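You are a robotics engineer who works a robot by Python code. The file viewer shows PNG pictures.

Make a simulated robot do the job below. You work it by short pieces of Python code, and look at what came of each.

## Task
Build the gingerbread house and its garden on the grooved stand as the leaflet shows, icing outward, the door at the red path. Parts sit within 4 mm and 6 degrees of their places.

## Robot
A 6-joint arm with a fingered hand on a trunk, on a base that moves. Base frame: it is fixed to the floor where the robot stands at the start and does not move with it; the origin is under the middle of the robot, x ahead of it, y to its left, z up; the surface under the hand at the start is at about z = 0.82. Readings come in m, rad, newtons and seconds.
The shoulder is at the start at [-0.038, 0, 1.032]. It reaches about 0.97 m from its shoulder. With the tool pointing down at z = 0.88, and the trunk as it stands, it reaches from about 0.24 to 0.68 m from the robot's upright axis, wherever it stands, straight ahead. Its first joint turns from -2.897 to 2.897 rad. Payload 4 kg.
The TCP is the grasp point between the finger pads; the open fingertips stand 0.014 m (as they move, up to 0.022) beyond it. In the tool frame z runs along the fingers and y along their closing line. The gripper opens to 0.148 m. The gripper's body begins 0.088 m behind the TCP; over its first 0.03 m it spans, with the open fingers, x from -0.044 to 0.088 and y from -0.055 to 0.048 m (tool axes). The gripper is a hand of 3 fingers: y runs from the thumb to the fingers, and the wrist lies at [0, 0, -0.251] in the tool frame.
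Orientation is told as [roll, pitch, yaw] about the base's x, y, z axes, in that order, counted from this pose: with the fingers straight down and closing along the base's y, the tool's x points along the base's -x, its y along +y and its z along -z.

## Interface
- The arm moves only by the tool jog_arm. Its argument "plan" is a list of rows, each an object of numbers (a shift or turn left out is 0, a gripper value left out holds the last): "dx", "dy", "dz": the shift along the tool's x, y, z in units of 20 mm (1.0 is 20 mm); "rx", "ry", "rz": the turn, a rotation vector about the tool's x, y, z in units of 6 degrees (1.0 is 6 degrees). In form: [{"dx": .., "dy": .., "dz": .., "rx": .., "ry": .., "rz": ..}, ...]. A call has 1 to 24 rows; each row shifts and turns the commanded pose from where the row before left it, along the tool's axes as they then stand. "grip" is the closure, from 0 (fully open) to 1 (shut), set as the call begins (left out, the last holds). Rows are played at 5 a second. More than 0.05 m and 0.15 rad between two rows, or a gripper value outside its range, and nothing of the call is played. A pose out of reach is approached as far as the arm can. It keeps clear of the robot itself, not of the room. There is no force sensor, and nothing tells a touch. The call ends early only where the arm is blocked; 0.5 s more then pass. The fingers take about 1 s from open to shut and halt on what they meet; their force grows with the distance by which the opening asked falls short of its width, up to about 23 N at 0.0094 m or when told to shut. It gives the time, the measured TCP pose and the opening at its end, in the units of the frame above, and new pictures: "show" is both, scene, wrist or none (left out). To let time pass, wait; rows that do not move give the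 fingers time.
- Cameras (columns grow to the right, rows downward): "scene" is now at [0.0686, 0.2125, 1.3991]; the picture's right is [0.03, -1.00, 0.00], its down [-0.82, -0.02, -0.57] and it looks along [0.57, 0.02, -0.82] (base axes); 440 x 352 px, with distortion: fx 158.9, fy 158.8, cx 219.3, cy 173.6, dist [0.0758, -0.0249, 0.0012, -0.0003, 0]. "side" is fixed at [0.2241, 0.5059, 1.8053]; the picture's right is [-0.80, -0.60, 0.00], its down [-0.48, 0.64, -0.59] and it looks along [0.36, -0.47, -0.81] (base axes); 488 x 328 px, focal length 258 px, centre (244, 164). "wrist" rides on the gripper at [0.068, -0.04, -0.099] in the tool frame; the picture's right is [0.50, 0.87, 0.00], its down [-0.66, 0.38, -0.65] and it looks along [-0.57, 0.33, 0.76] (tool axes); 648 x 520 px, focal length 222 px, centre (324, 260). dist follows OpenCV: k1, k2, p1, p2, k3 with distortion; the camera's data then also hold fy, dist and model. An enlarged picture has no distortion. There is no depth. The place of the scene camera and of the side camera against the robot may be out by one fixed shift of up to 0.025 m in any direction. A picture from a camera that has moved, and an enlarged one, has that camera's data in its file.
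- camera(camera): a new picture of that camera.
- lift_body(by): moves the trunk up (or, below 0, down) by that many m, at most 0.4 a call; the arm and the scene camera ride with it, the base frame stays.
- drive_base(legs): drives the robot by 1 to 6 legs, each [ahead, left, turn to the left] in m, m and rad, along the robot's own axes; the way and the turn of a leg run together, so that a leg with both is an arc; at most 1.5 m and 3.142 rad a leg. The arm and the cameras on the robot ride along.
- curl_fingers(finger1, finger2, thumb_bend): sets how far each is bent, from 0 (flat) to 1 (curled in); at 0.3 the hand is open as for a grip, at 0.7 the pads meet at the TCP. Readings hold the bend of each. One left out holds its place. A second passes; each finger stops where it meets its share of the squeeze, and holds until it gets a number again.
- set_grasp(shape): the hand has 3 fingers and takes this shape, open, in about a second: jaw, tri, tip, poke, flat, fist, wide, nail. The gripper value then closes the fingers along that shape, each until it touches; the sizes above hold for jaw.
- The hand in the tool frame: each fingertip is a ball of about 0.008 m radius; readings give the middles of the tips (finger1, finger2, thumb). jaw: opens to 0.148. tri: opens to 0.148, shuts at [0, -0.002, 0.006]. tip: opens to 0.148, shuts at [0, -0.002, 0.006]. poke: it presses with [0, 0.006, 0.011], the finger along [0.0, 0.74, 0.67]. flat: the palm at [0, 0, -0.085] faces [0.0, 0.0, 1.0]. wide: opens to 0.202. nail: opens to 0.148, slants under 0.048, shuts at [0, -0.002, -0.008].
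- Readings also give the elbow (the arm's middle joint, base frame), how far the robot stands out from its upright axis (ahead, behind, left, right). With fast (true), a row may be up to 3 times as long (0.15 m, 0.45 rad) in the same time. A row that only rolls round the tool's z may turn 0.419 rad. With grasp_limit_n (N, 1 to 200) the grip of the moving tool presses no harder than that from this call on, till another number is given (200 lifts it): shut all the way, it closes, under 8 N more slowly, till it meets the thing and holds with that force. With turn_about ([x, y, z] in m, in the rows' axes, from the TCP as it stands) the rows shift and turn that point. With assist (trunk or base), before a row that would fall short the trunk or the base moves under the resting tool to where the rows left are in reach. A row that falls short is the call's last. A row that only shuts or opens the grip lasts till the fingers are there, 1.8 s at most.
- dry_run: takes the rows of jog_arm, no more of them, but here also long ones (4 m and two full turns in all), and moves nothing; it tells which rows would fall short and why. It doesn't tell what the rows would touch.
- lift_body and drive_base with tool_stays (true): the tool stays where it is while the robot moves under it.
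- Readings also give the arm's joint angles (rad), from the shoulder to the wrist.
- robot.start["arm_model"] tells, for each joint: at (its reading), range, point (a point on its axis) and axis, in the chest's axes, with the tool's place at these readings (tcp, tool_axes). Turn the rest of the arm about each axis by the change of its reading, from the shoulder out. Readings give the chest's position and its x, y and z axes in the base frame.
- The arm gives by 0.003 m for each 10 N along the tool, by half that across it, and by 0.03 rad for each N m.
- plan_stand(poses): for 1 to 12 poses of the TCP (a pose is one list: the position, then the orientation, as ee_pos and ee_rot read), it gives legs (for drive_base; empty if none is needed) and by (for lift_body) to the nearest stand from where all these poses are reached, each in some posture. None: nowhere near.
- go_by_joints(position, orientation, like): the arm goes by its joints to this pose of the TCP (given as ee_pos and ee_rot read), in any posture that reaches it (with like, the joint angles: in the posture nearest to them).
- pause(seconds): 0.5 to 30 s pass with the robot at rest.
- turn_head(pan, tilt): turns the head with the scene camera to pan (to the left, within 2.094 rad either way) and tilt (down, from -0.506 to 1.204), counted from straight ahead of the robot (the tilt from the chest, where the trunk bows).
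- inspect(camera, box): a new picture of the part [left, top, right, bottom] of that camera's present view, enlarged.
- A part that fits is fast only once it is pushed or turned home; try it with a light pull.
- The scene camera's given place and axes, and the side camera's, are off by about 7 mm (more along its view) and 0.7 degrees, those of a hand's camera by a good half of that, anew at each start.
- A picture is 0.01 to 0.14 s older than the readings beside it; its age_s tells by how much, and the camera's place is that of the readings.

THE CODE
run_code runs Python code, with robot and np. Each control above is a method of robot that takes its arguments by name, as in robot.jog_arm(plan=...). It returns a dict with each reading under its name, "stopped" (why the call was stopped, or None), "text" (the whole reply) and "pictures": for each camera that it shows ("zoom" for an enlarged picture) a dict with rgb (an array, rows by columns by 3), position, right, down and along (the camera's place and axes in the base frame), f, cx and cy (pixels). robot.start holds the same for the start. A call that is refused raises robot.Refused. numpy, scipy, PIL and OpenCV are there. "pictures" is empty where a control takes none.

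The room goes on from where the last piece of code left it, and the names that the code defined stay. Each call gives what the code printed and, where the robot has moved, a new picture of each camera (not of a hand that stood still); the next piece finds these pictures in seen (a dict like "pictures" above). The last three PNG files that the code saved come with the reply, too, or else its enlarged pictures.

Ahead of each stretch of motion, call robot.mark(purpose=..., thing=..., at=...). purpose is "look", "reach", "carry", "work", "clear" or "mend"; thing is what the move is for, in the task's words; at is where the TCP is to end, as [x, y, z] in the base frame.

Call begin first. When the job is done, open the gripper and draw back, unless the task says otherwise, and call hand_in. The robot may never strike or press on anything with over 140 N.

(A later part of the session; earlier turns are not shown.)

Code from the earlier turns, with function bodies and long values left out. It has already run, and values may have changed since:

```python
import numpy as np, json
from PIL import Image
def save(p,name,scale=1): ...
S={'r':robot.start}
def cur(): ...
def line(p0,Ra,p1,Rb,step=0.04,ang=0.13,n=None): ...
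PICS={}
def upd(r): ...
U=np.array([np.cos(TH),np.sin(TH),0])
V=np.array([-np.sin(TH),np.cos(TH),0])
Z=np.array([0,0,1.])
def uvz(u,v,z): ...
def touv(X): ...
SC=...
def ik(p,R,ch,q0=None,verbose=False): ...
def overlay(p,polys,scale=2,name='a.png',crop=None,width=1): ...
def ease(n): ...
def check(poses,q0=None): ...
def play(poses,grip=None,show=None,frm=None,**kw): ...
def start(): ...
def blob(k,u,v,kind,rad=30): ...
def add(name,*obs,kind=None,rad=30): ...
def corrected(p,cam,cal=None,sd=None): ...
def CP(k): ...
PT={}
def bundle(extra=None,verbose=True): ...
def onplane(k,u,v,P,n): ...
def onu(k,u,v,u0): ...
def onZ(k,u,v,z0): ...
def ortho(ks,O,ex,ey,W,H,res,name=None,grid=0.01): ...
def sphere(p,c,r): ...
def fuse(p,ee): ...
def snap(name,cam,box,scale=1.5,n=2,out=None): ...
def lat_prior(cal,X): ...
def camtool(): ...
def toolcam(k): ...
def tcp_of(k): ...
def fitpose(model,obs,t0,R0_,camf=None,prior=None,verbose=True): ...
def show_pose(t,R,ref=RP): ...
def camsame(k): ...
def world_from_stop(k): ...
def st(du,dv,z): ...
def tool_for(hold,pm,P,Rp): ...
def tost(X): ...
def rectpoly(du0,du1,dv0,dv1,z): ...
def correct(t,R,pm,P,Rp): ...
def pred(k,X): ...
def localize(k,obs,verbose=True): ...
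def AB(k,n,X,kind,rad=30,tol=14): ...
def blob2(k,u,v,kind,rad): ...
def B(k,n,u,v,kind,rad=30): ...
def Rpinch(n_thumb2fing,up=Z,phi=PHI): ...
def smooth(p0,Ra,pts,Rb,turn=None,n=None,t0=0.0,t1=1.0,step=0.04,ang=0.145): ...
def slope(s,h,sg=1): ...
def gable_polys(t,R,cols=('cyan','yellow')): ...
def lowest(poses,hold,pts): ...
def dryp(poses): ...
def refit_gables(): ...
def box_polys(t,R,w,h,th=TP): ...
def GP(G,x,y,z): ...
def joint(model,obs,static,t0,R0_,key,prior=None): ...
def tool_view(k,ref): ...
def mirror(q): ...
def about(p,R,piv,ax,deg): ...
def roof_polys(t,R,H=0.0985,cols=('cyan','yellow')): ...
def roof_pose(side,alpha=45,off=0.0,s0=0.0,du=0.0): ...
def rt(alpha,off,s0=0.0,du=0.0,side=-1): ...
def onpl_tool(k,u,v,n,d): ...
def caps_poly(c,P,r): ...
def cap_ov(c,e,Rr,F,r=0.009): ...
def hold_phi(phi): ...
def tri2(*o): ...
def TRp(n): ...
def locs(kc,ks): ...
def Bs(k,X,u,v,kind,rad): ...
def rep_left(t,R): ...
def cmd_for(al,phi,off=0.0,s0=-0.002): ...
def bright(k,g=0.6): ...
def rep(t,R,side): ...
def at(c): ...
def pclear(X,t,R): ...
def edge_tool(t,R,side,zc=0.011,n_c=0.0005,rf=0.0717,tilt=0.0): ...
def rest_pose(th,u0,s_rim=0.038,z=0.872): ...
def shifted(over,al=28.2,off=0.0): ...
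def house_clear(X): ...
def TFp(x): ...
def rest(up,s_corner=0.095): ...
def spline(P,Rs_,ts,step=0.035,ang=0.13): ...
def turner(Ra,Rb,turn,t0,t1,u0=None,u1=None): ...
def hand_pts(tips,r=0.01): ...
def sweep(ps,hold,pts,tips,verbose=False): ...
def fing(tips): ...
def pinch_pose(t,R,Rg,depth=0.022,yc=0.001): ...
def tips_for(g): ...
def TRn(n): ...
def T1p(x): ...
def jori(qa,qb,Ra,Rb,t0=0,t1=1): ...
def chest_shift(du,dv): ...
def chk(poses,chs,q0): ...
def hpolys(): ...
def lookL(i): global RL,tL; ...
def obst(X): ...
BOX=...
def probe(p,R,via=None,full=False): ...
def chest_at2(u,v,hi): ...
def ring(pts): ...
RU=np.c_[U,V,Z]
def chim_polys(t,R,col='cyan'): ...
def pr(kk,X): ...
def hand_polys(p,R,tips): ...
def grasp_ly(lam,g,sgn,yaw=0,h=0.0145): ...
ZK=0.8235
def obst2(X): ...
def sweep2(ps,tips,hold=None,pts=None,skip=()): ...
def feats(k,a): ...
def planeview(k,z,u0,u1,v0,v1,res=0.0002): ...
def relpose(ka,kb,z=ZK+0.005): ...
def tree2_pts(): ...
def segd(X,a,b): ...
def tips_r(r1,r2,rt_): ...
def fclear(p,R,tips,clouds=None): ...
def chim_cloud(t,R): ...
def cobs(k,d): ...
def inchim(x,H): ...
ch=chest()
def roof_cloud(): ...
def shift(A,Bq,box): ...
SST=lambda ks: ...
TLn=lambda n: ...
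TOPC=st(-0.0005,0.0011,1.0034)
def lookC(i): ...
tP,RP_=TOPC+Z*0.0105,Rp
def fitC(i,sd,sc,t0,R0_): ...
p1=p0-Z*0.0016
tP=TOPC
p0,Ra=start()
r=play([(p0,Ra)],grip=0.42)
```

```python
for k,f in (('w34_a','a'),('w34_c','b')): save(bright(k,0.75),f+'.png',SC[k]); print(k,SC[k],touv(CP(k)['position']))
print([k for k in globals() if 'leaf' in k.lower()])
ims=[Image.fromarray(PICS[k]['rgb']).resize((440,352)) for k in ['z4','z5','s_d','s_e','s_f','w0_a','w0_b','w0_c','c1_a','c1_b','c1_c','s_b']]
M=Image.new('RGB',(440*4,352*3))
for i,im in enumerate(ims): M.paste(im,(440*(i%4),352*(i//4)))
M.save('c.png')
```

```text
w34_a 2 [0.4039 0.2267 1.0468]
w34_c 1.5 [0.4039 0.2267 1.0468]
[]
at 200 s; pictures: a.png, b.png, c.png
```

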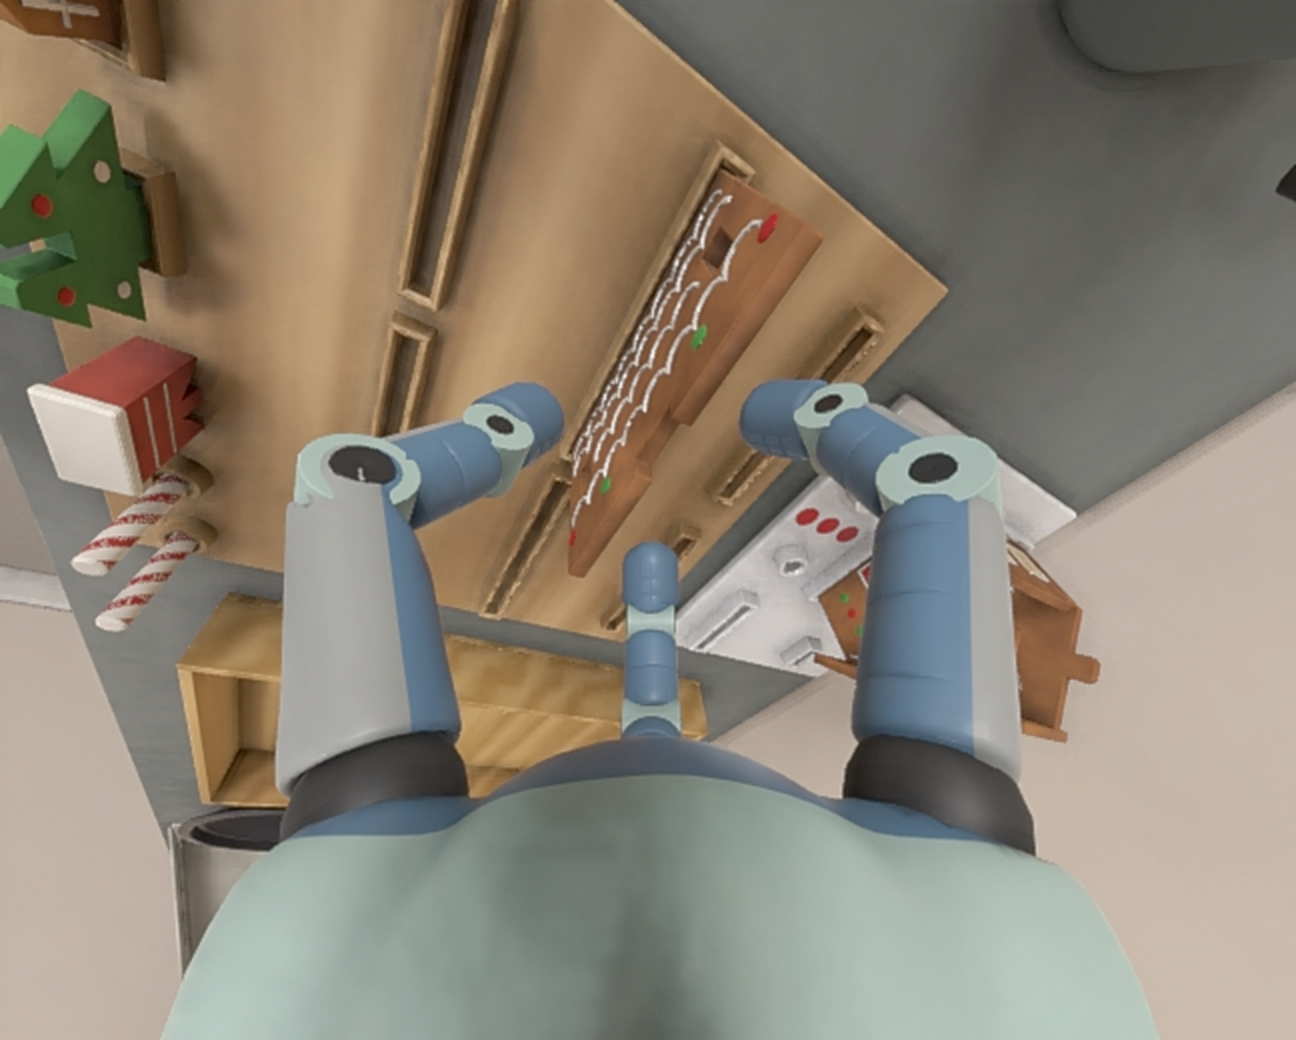

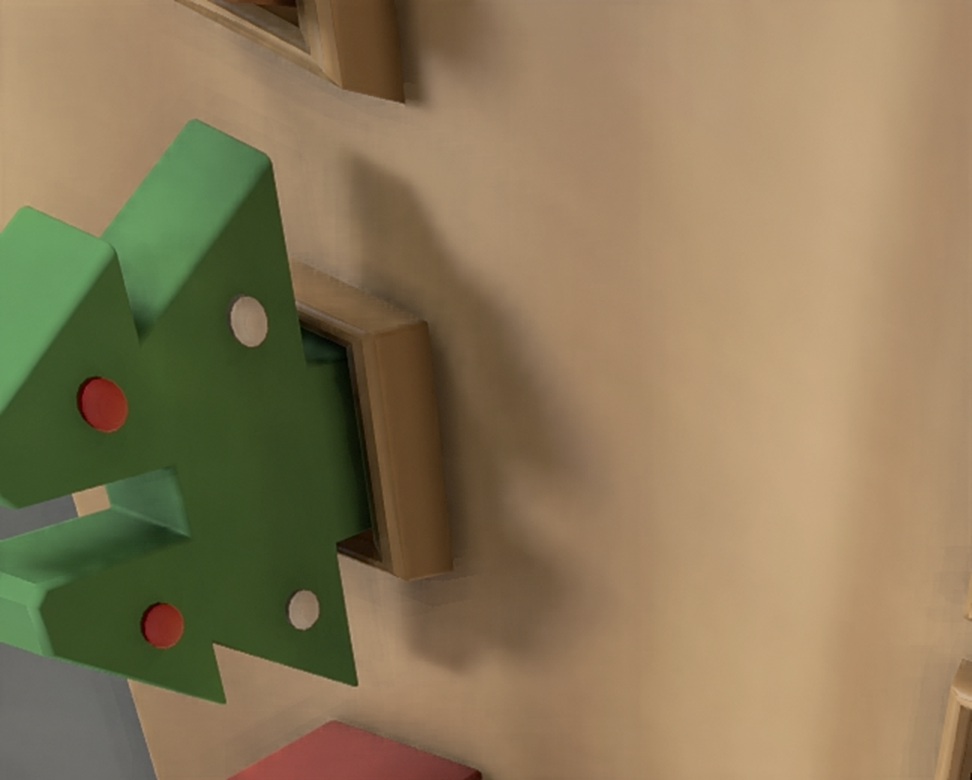

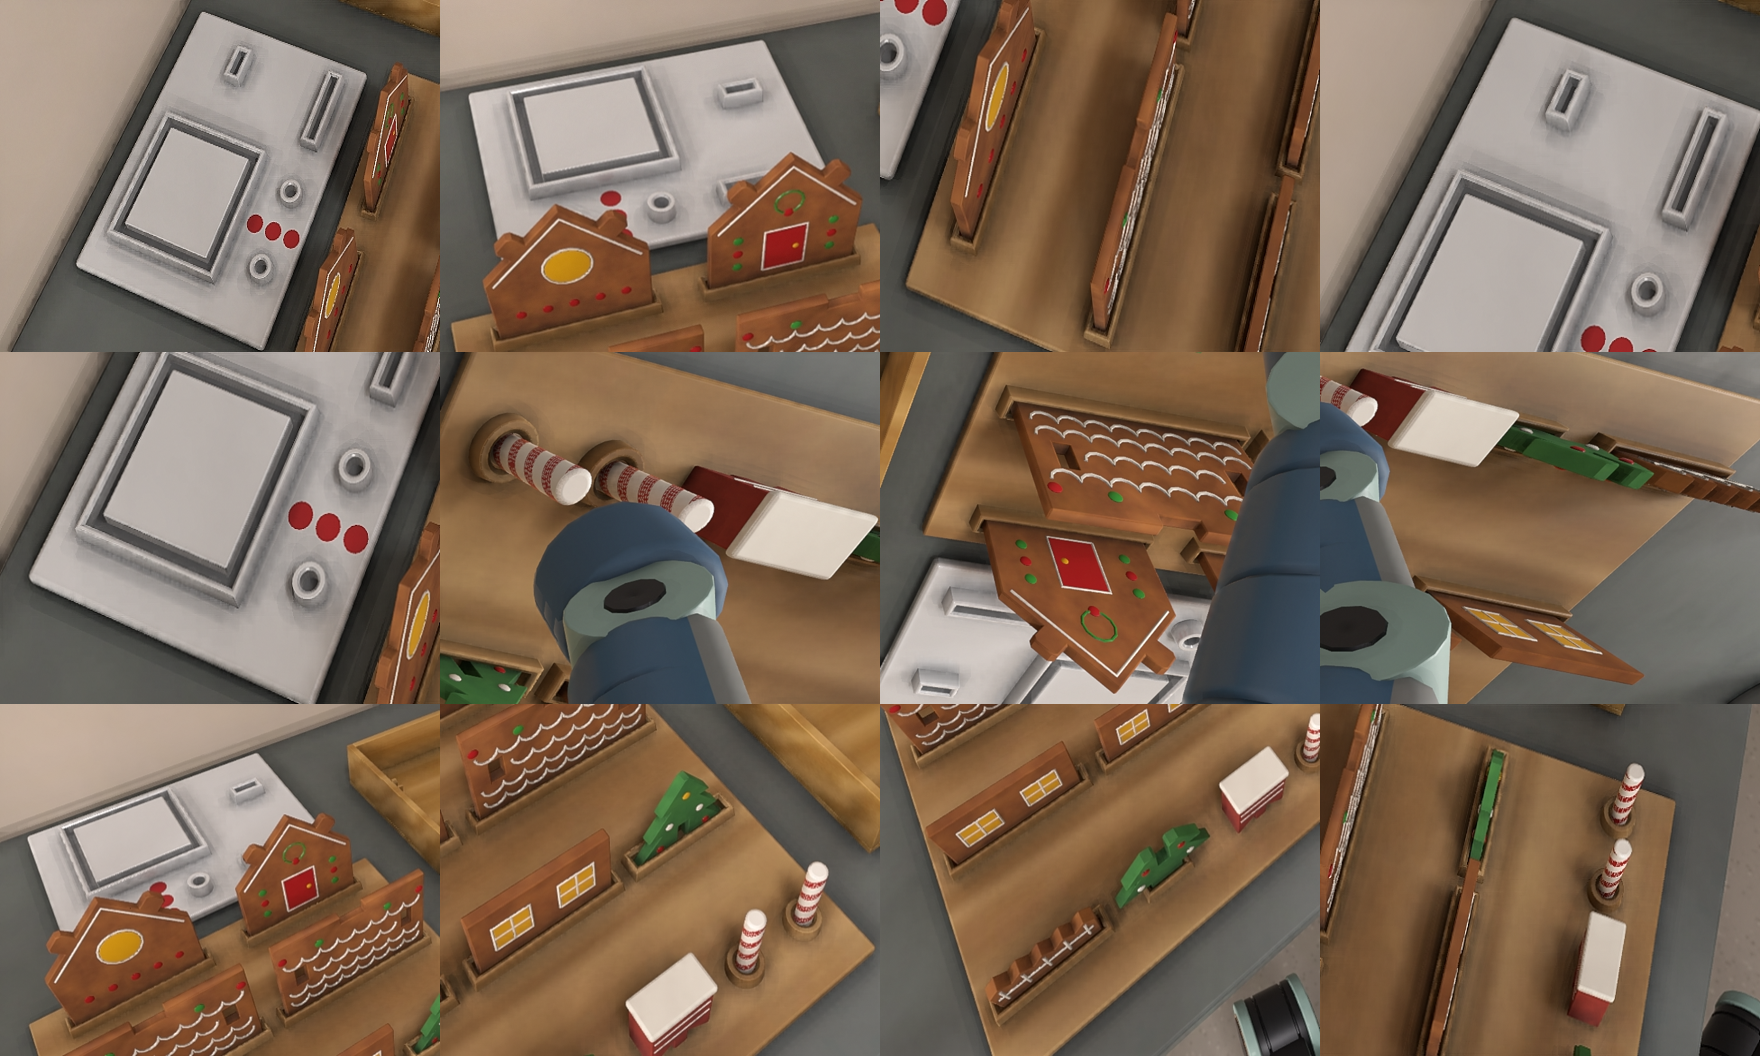

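```python
for n,o in [('L1back',[('w34_c',272,160),('c60_a',323,429)]),('L1front',[('w34_c',195,120),('c60_a',337,460)]),('R2back',[('w34_c',226,703),('c60_a',541,325)]),
            ('whiteR_f',[('w68_a',659,222),('w70_c',728,282),('w69_a',780,164)]),('redR_f',[('w68_a',681,222),('w70_c',728,331),('w69_a',782,201)]),('redL_f',[('w68_a',748,93),('w70_c',888,131)])]:
    X,e=tri2(*o); print(n,touv(X),e)
k='w34_c'; ub=0.2785
for n,a in [('whiteL',(249,321)),('whiteR',(303,609)),('redL',(103,404)),('redR',(163,625)),('L1',(272,160)),('Lin',(140,342)),('L2',(114,248)),('R1',(358,685)),('Rin',(214,642)),('R2',(226,703)),('sL',(175,467)),('sR',(190,536)),('tabL',(305,362)),('tabR',(337,542)),('sTL',(17,506)),('sTR',(50,590)),('topR',(38,610)),('topRo',(53,656))]:
    print(n,touv(onplane(k,*a,uvz(ub,0,0),U)))
for n,a in [('rimBL',(372,338)),('rimBR',(400,578)),('rimBL0',(427,323)),('rimBR0',(453,569))]: print(n,touv(onplane(k,*a,uvz(0.2835,0,0),U)))
print('stand slot',tost(PT['treeslot']),tost(PT['fslot']))
kk='s81_b'
for n,a in [('a',(906,82)),('b',(952,98))]: print(n,tost(onplane(kk,*a,Z*0.8405,Z)))
kk='s83_b'
for n,a in [('RB',(906,82)),('RF',(952,98)),('LF',(884,217)),('LB',(838,203)),('oRB',(898,60)),('oRF',(984,85)),('oLF',(899,238)),('oLB',(807,211))]: print(n,tost(onplane(kk,*a,Z*0.8405,Z)))
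```

```text
L1back [0.278  0.1481 0.8403] [0.0001 0.0001]
L1front [0.2705 0.1476 0.8397] [0.0003 0.0003]
R2back [0.2784 0.0814 0.8665] [0.0004 0.0004]
whiteR_f [0.2691 0.0907 0.8533] [0.0003 0.0005 0.0005]
redR_f [0.2693 0.0968 0.8772] [0.0008 0.0008 0.0008]
redL_f [0.2687 0.1242 0.8788] [0.0006 0.0006]
whiteL [0.2785 0.1307 0.8496]
whiteR [0.2785 0.0905 0.8495]
redL [0.2785 0.1247 0.8738]
redR [0.2785 0.0966 0.8736]
L1 [0.2785 0.1483 0.8412]
Lin [0.2785 0.1305 0.8667]
L2 [0.2785 0.1406 0.8672]
R1 [0.2785 0.0741 0.8409]
Rin [0.2785 0.0915 0.8664]
R2 [0.2785 0.082  0.8668]
sL [0.2785 0.1156 0.866 ]
sR [0.2785 0.1066 0.8662]
tabL [0.2785 0.1243 0.8411]
tabR [0.2785 0.0983 0.8405]
sTL [0.2785 0.1163 0.8879]
sTR [0.2785 0.106  0.8872]
topR [0.2785 0.1043 0.8894]
topRo [0.2785 0.0983 0.8894]
rimBL [0.2835 0.1295 0.836 ]
rimBR [0.2835 0.094  0.8365]
rimBL0 [0.2835 0.1299 0.8238]
rimBR0 [0.2835 0.0914 0.8235]
stand slot [ 0.0108 -0.1422  0.8401] [-0.1056 -0.1282  0.8409]
a [ 0.0146 -0.1553  0.8405]
b [ 0.0048 -0.1551  0.8405]
RB [ 0.0146 -0.1553  0.8405]
RF [ 0.0048 -0.1551  0.8405]
LF [ 0.0053 -0.1275  0.8405]
LB [ 0.0148 -0.1273  0.8405]
oRB [ 0.0182 -0.1592  0.8405]
oRF [ 0.0003 -0.1598  0.8405]
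oLF [ 0.0006 -0.1245  0.8405]
oLB [ 0.0195 -0.1238  0.8405]
at 200 s; pictures: none, as the robot has not moved
```

```python
TP1=0.0075
OUT1=[(0.013,0),(0.013,0.0175),(0.0371,0.0175),(0.0195,0.043),(0.0293,0.0433),(0.013,0.066),(0.0068,0.066),(0.0046,0.0638),(0.0046,0.0426)]
MT={}
for f,x in(('F',-TP1/2),('B',TP1/2)):
    for sd,s_ in(('L',1),('R',-1)):
        MT['white'+f+sd]=np.array([x*1.2,s_*0.0201,0.0261]); MT['red'+f+sd]=np.array([x*1.2,s_*0.0141,0.0502])
        for n,(y,z) in zip(['tab0','tab1','t1','in','t2','topo','topi','sl1','sl0'],OUT1): MT[n+f+sd]=np.array([x,s_*y,z])
def plate_polys(t,R,OUT,cols=('cyan','yellow')):
    o=OUT+[(-y,z) for y,z in OUT[::-1]]+OUT[:1]
    return [([t+R@np.array([x,y,z]) for y,z in o],c) for x,c in zip((-TP1/2,TP1/2),cols)]
T1=(uvz(0.2745,0.1112,ZK),RU.copy())
BOX['chimney']=(tuple(touv(TOPC-Z*0.026)),(0.013,0.024,0.028)); BOX['tree1']=((0.2745,0.1112,0.856),(0.005,0.037,0.034)); BOX['tree2']=((0.369,-0.0515,0.864),(0.005,0.03,0.04))
Rg=Rpinch(U,Z,3); gl=np.array([0,-0.003,0.0125]); pk=T1[0]+Z*0.038-Rg@gl; pHv=pk+Z*0.050+U*0.0025
p0,Ra=start(); off=np.array([0,0,0])
s1=[(p0+Z*0.004-U*0.004,Ra),(p0+Z*0.012-U*0.02,Ra),(p0+Z*0.02-U*0.05,Ra)]
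qa,_=ik(s1[-1][0],Ra,ch,S['r']['joint angles']); qb,e=ik(pHv,Rg,ch,[-1.2,-0.3,0,2.3,-0.3,1.0,1.4]); print(qb.round(2),e,ik(pk,Rg,ch,qb))
s2_=spline([s1[-1][0],uvz(0.60,0.098,1.02),uvz(0.45,0.105,0.995),uvz(0.32,0.111,0.965),pHv],jori(qa,qb,Ra,Rg,0.03,0.88),None,step=0.04,ang=0.14)
print(len(s2_),check(s1+s2_)); print(sweep2(s1,tips_for(0.42)),sweep2(s2_[:4],tips_for(0.42)),sweep2(s2_[4:],tips_for(0.8))); print(dryp(s1+s2_+[(pk,Rg)]))
```

```text
[-1.28 -0.31  0.    2.28 -0.3   1.11  1.4 ] 8.065556279361022e-15 (array([-1.2483, -0.2473,  0.    ,  2.386 , -0.3275,  0.9388,  1.4282]), 2.1058835173501598e-13)
15 {'err': 0.0, 'qmin': array([-1.28, -0.32,  0.  ,  2.08, -2.51,  1.08,  1.3 ]), 'qmax': array([-0.58,  0.23,  0.  ,  2.28, -0.28,  1.34,  1.61]), 'qend': array([-1.28, -0.31,  0.  ,  2.28, -0.3 ,  1.11,  1.4 ])}
{'house': 12.9, 'chimney': 1.8} {'house': 31.9} {'tree1': 16.4}
every row is in reach
at 200 s; pictures: scene, wrist, side
```

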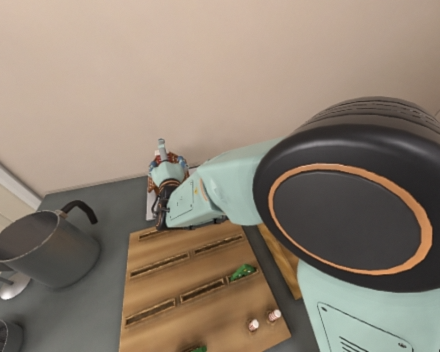

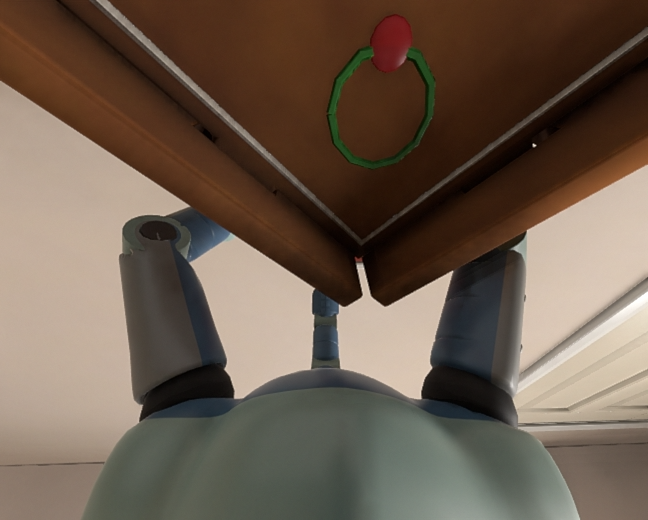

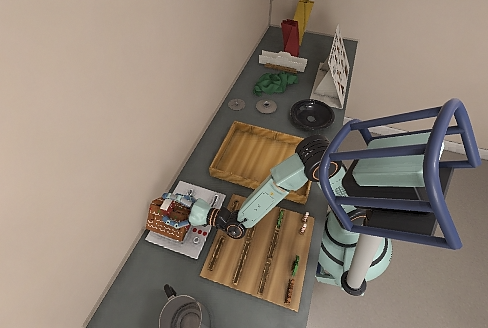

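```python
s1=[(p0+Z*0.003-U*0.004+V*0.003,Ra),(p0+Z*0.009-U*0.02+V*0.006,Ra),(p0+Z*0.018-U*0.05+V*0.007,Ra)]
s2_=spline([s1[-1][0],uvz(0.60,0.102,1.02),uvz(0.45,0.106,0.995),uvz(0.32,0.111,0.965),pHv],jori(qa,qb,Ra,Rg,0.03,0.88),None,step=0.04,ang=0.14)
s2_=s2_[:-1]+[((s2_[-2][0]+2*pHv)/3,Rg),(pHv,Rg)]
print(sweep2(s1,tips_for(0.42)))
robot.mark(purpose='clear',thing='chimney',at=s2_[0][0].tolist())
r=play(s1+s2_[:1])
snap('s86_a','side',[140,180,215,255],2.5)
robot.mark(purpose='reach',thing='lower tree half',at=pk.tolist())
r=play(s2_[1:],grip=0.8,grasp_limit_n=12); print(r['fingertips'])
snap('w87_a','wrist',[200,100,480,380],2); snap('c87_a','scene',[140,135,230,225],2.5); snap('s87_a','side',[140,180,215,255],2.5)
overlay(bright('w87_a',0.7),plate_polys(*T1,OUT1),2,'a.png'); save(bright('c87_a',0.7),'b.png',2.5); save(bright('s87_a',0.7),'c.png',2.5)
```

```text
{'house': 14.3, 'chimney': 4.8}
t 201.3 uvz [0.6682 0.1002 1.0158] err mm [ 0.3  1.1 -1.7] deg [-0.17  0.21  0.01] w 0.0864 q [-0.77, 0.098, 0.0, 2.227, -2.258, 1.182, 1.532] stopped None
{"joints allow a turn about the tool's z of": [1.396, -4.538]}
t 204.6 uvz [0.2792 0.1121 0.9237] err mm [-0.1  0.9 -0.4] deg [-0.23 -0.09  0.04] w 0.0288 q [-1.283, -0.307, 0.0, 2.283, -0.302, 1.107, 1.405] stopped None
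{"joints allow a turn about the tool's z of": [1.571, -4.363]}
[[0.0203, 0.0107, 0.0059], [-0.0193, 0.011, 0.0065], [0.0006, -0.0228, 0.0058]]
at 205 s; pictures: scene, wrist, side, a.png, b.png, c.png
```

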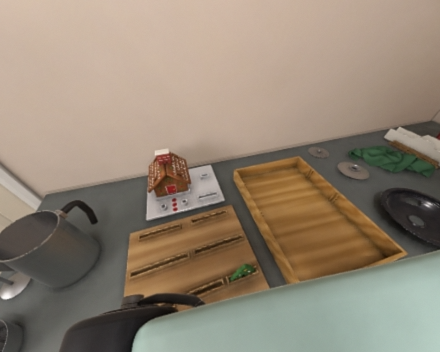

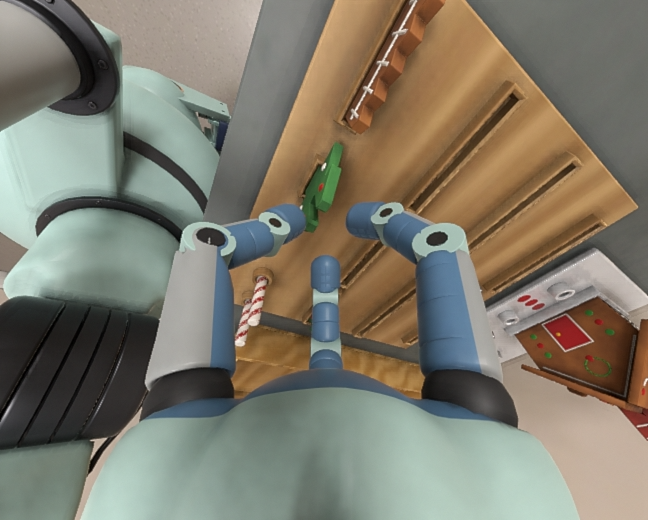

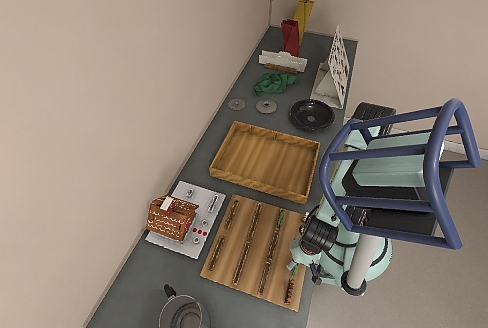

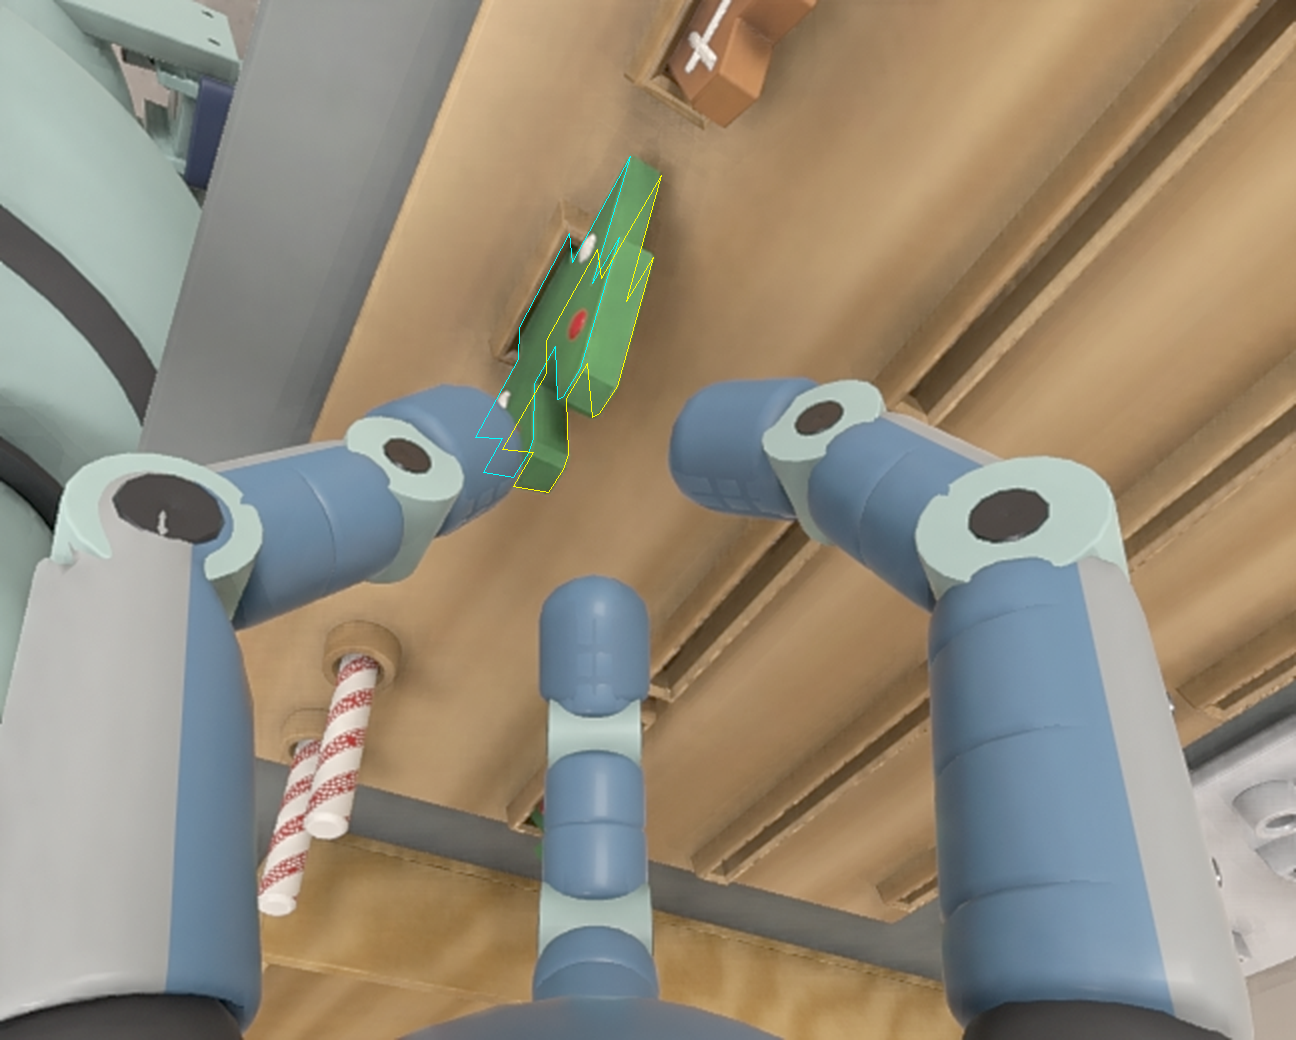

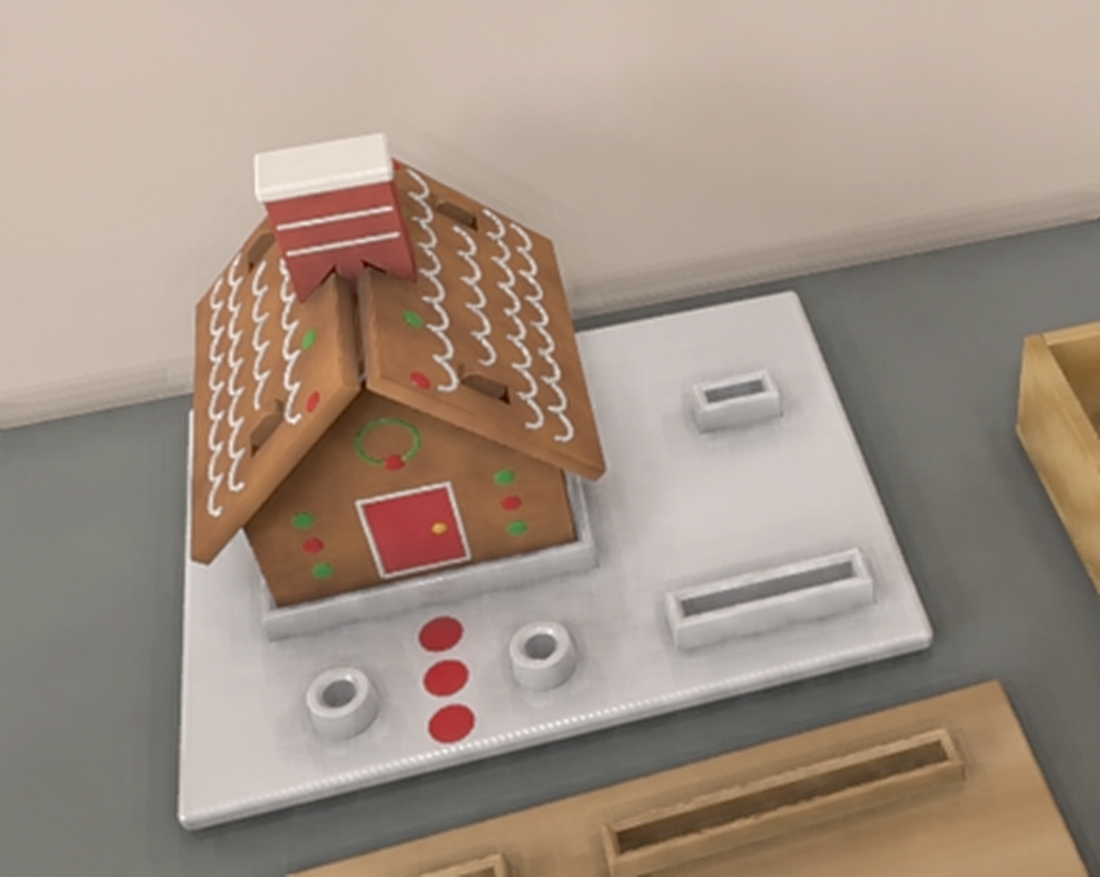

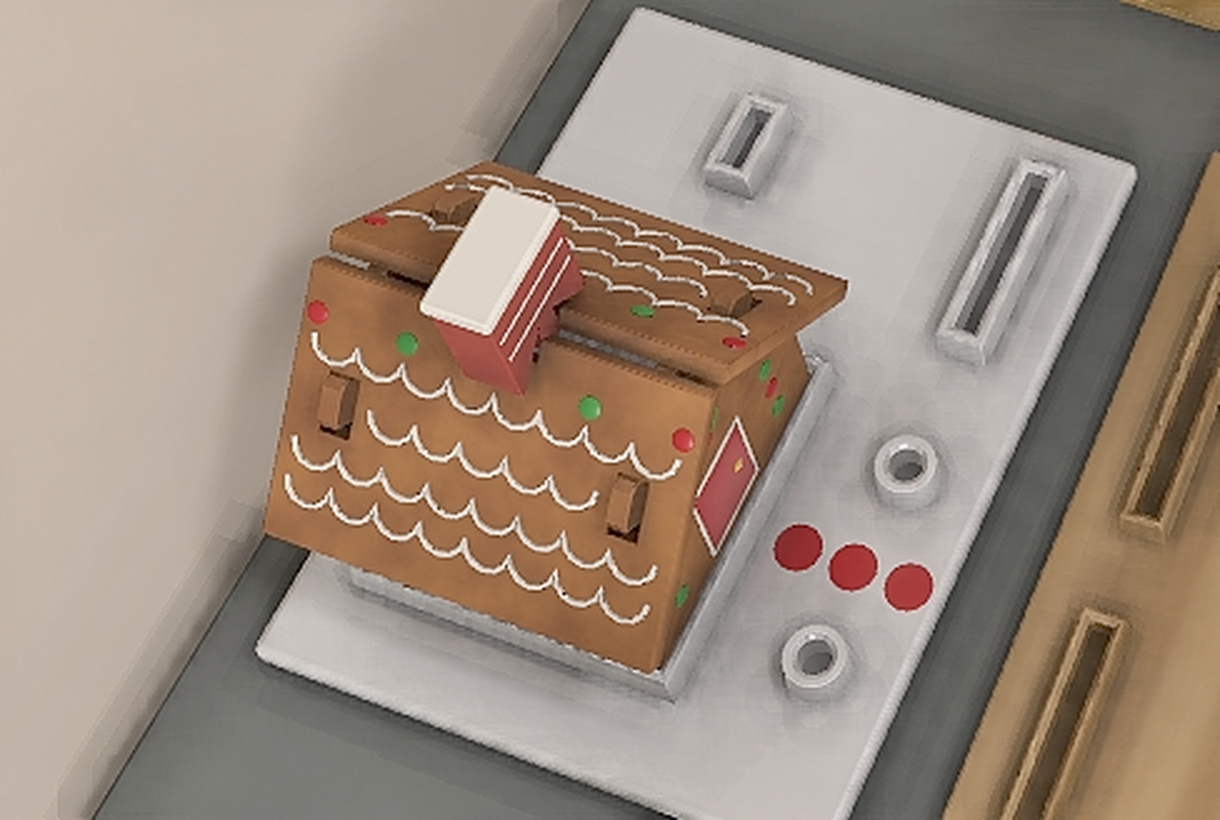

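```python
snap('w87_f','wrist',[320,0,470,145],2)
p0,Ra=start()
ps=line(p0,Ra,pk+U*0.0025+Z*0.006,Rg,n=5)+[(pk+U*0.0003,Rg)]
robot.mark(purpose='reach',thing='lower tree half',at=pk.tolist())
r=play(ps); print(r['fingertips'])
snap('w88_a','wrist',[200,100,480,380],2); snap('w88_f','wrist',[300,0,500,170],2)
overlay(bright('w88_a',0.7),plate_polys(*T1,OUT1),2,'a.png'); save(bright('w87_f',0.7),'b.png',2); save(bright('w88_f',0.7),'c.png',2)
```

```text
t 206.2 uvz [0.2784 0.112  0.8739] err mm [ 1.3  0.8 -0.2] deg [-0.23 -0.09  0.04] w 0.0288 q [-1.246, -0.241, 0.0, 2.382, -0.33, 0.939, 1.428] stopped None
{"joints allow a turn about the tool's z of": [1.571, -4.363]}
[[0.0203, 0.0107, 0.0059], [-0.0193, 0.011, 0.0065], [0.0006, -0.0228, 0.0058]]
at 206 s; pictures: scene, wrist, side, a.png, b.png, c.png
```

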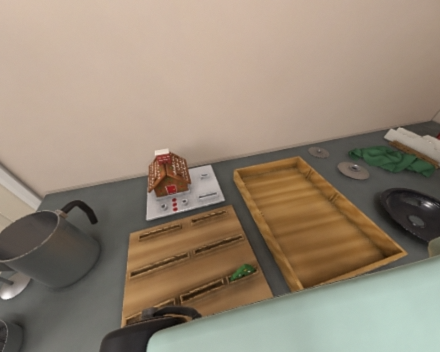

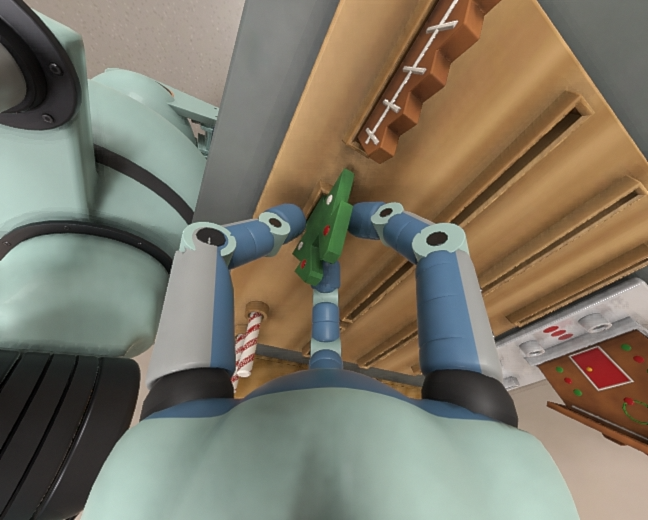

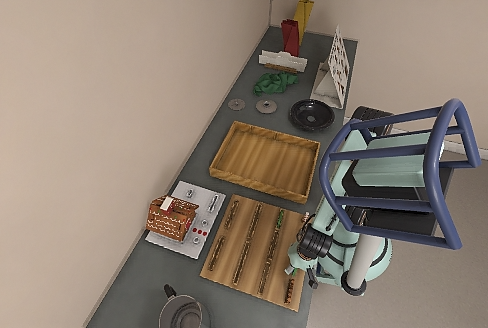

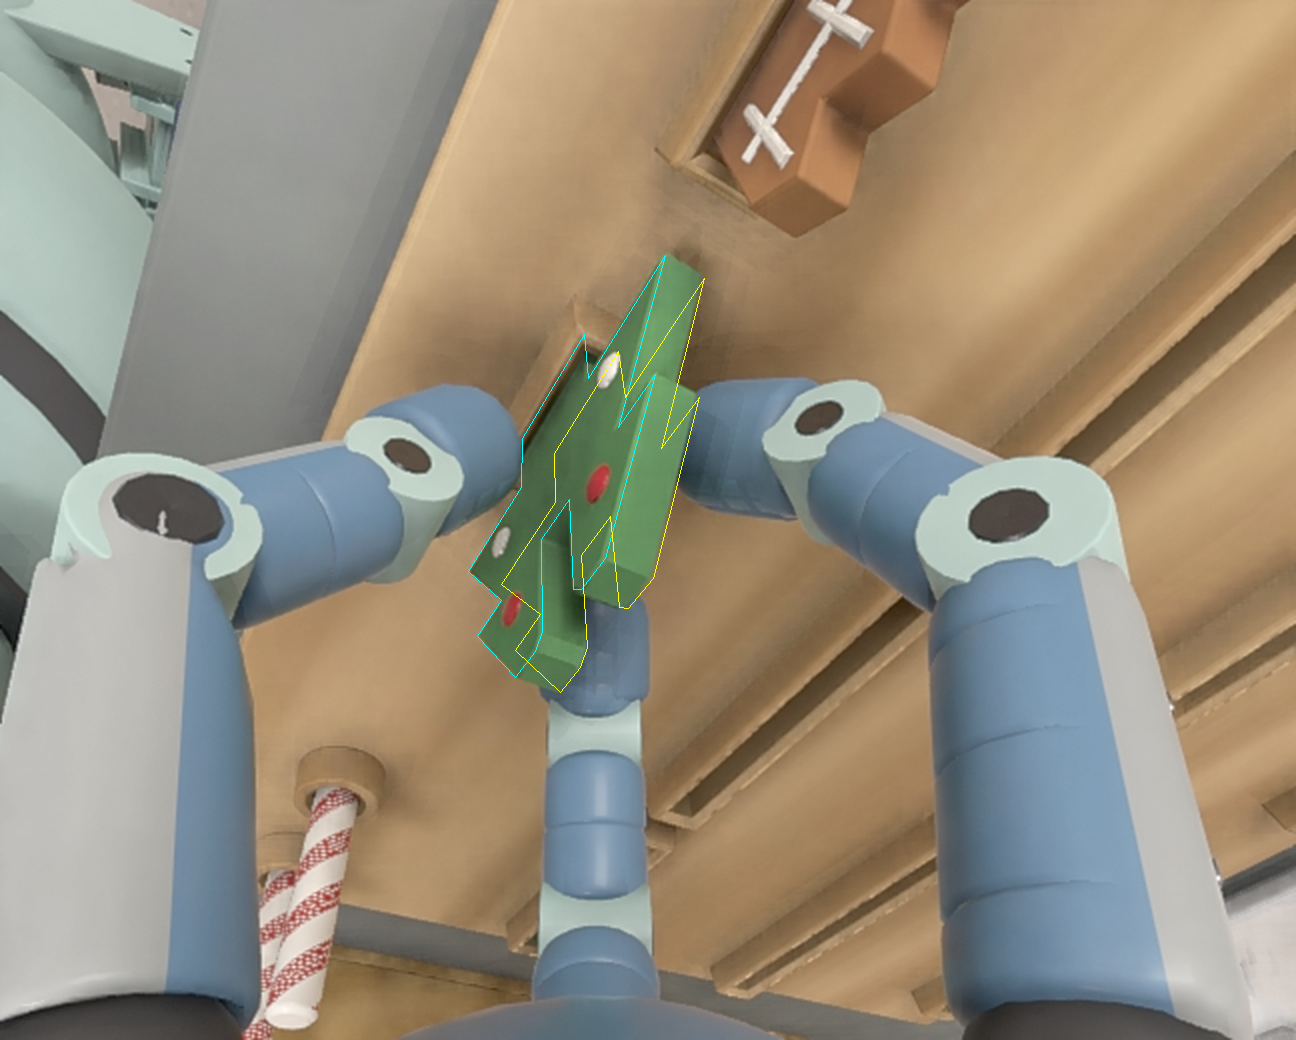

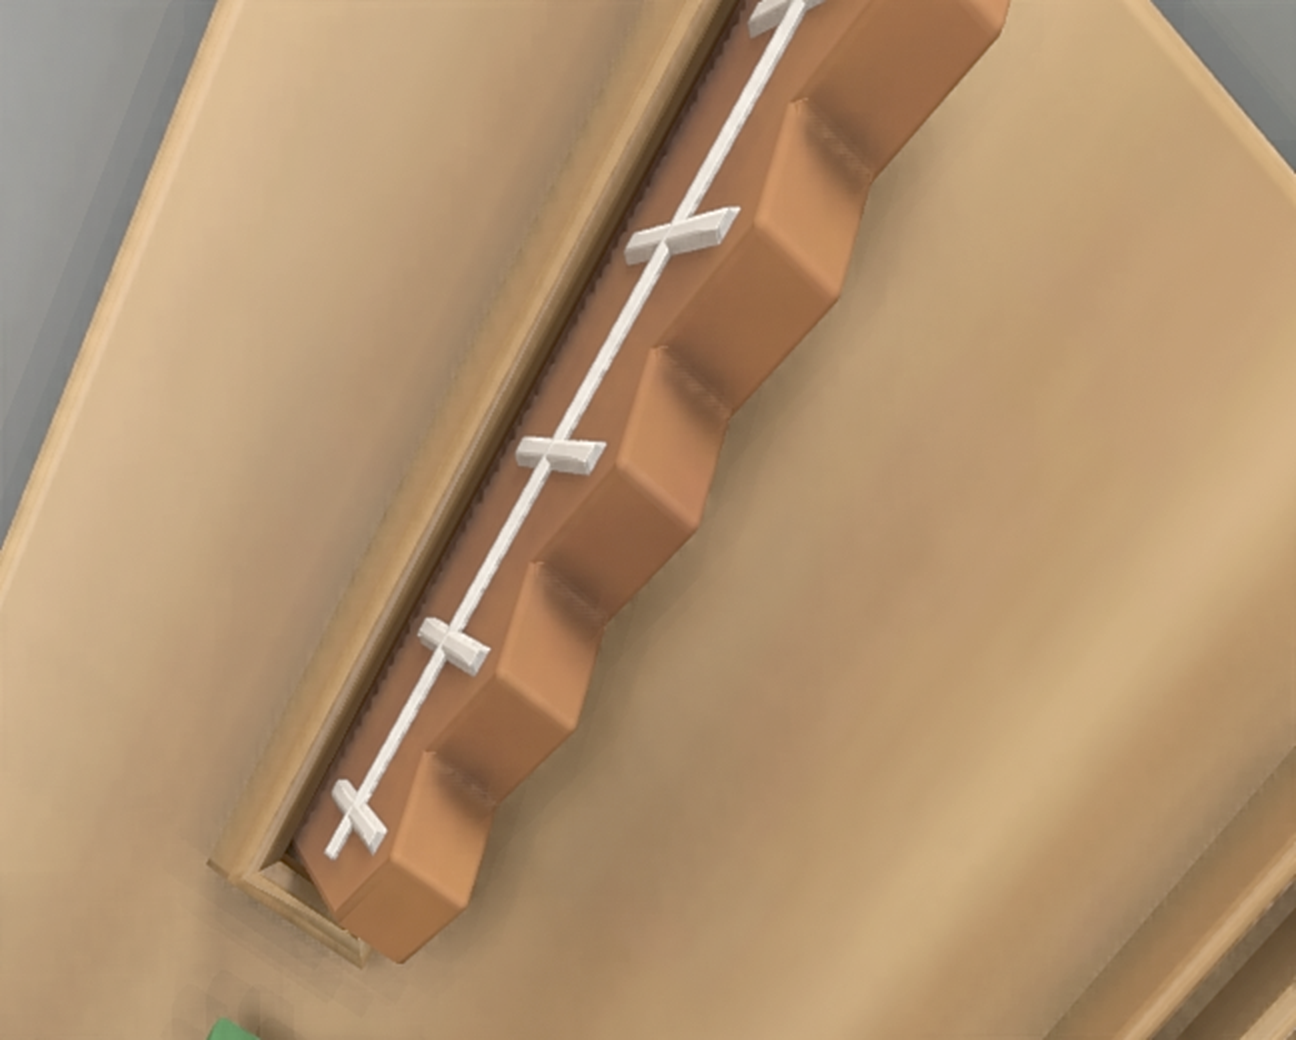

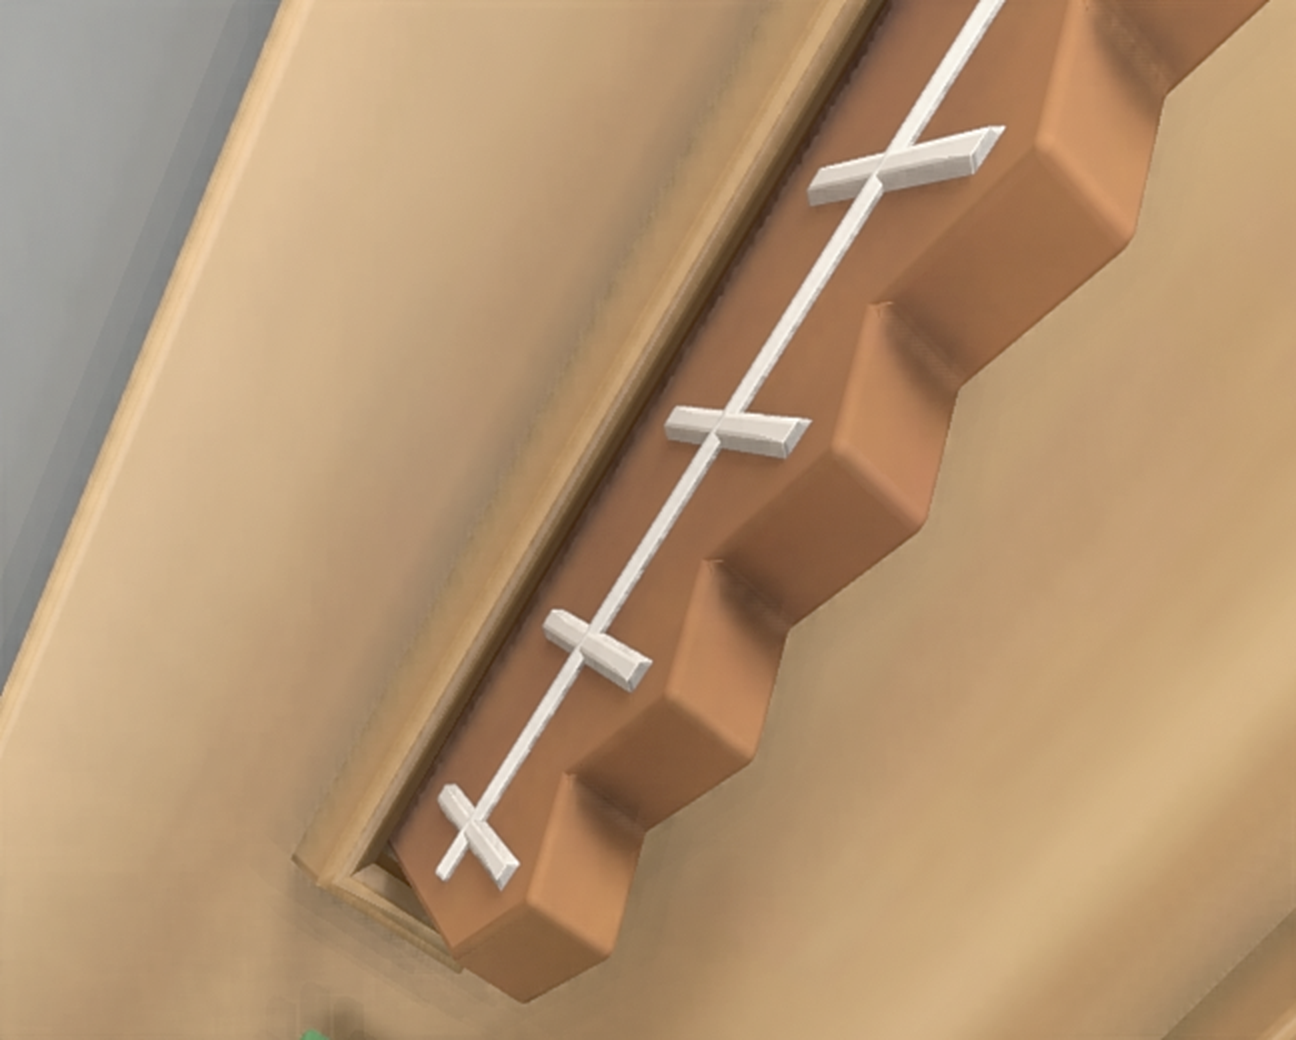

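```python
robot.mark(purpose='reach',thing='lower tree half',at=cur()[0].tolist())
r=upd(robot.curl_fingers(finger1=0.662,finger2=0.662,thumb_bend=0.77)); print(r['fingertips'],r['bend'],r['gripper_width'])
snap('w89_a','wrist',[200,100,480,380],2)
overlay(bright('w89_a',0.7),plate_polys(*T1,OUT1),2,'a.png')
```

```text
[[0.0145, 0.0098, 0.0066], [-0.0147, 0.01, 0.0068], [0.0001, -0.0092, 0.0053]] [0.65, 0.65, 0.69] 0.0085
at 207 s; pictures: scene, wrist, side, a.png
```

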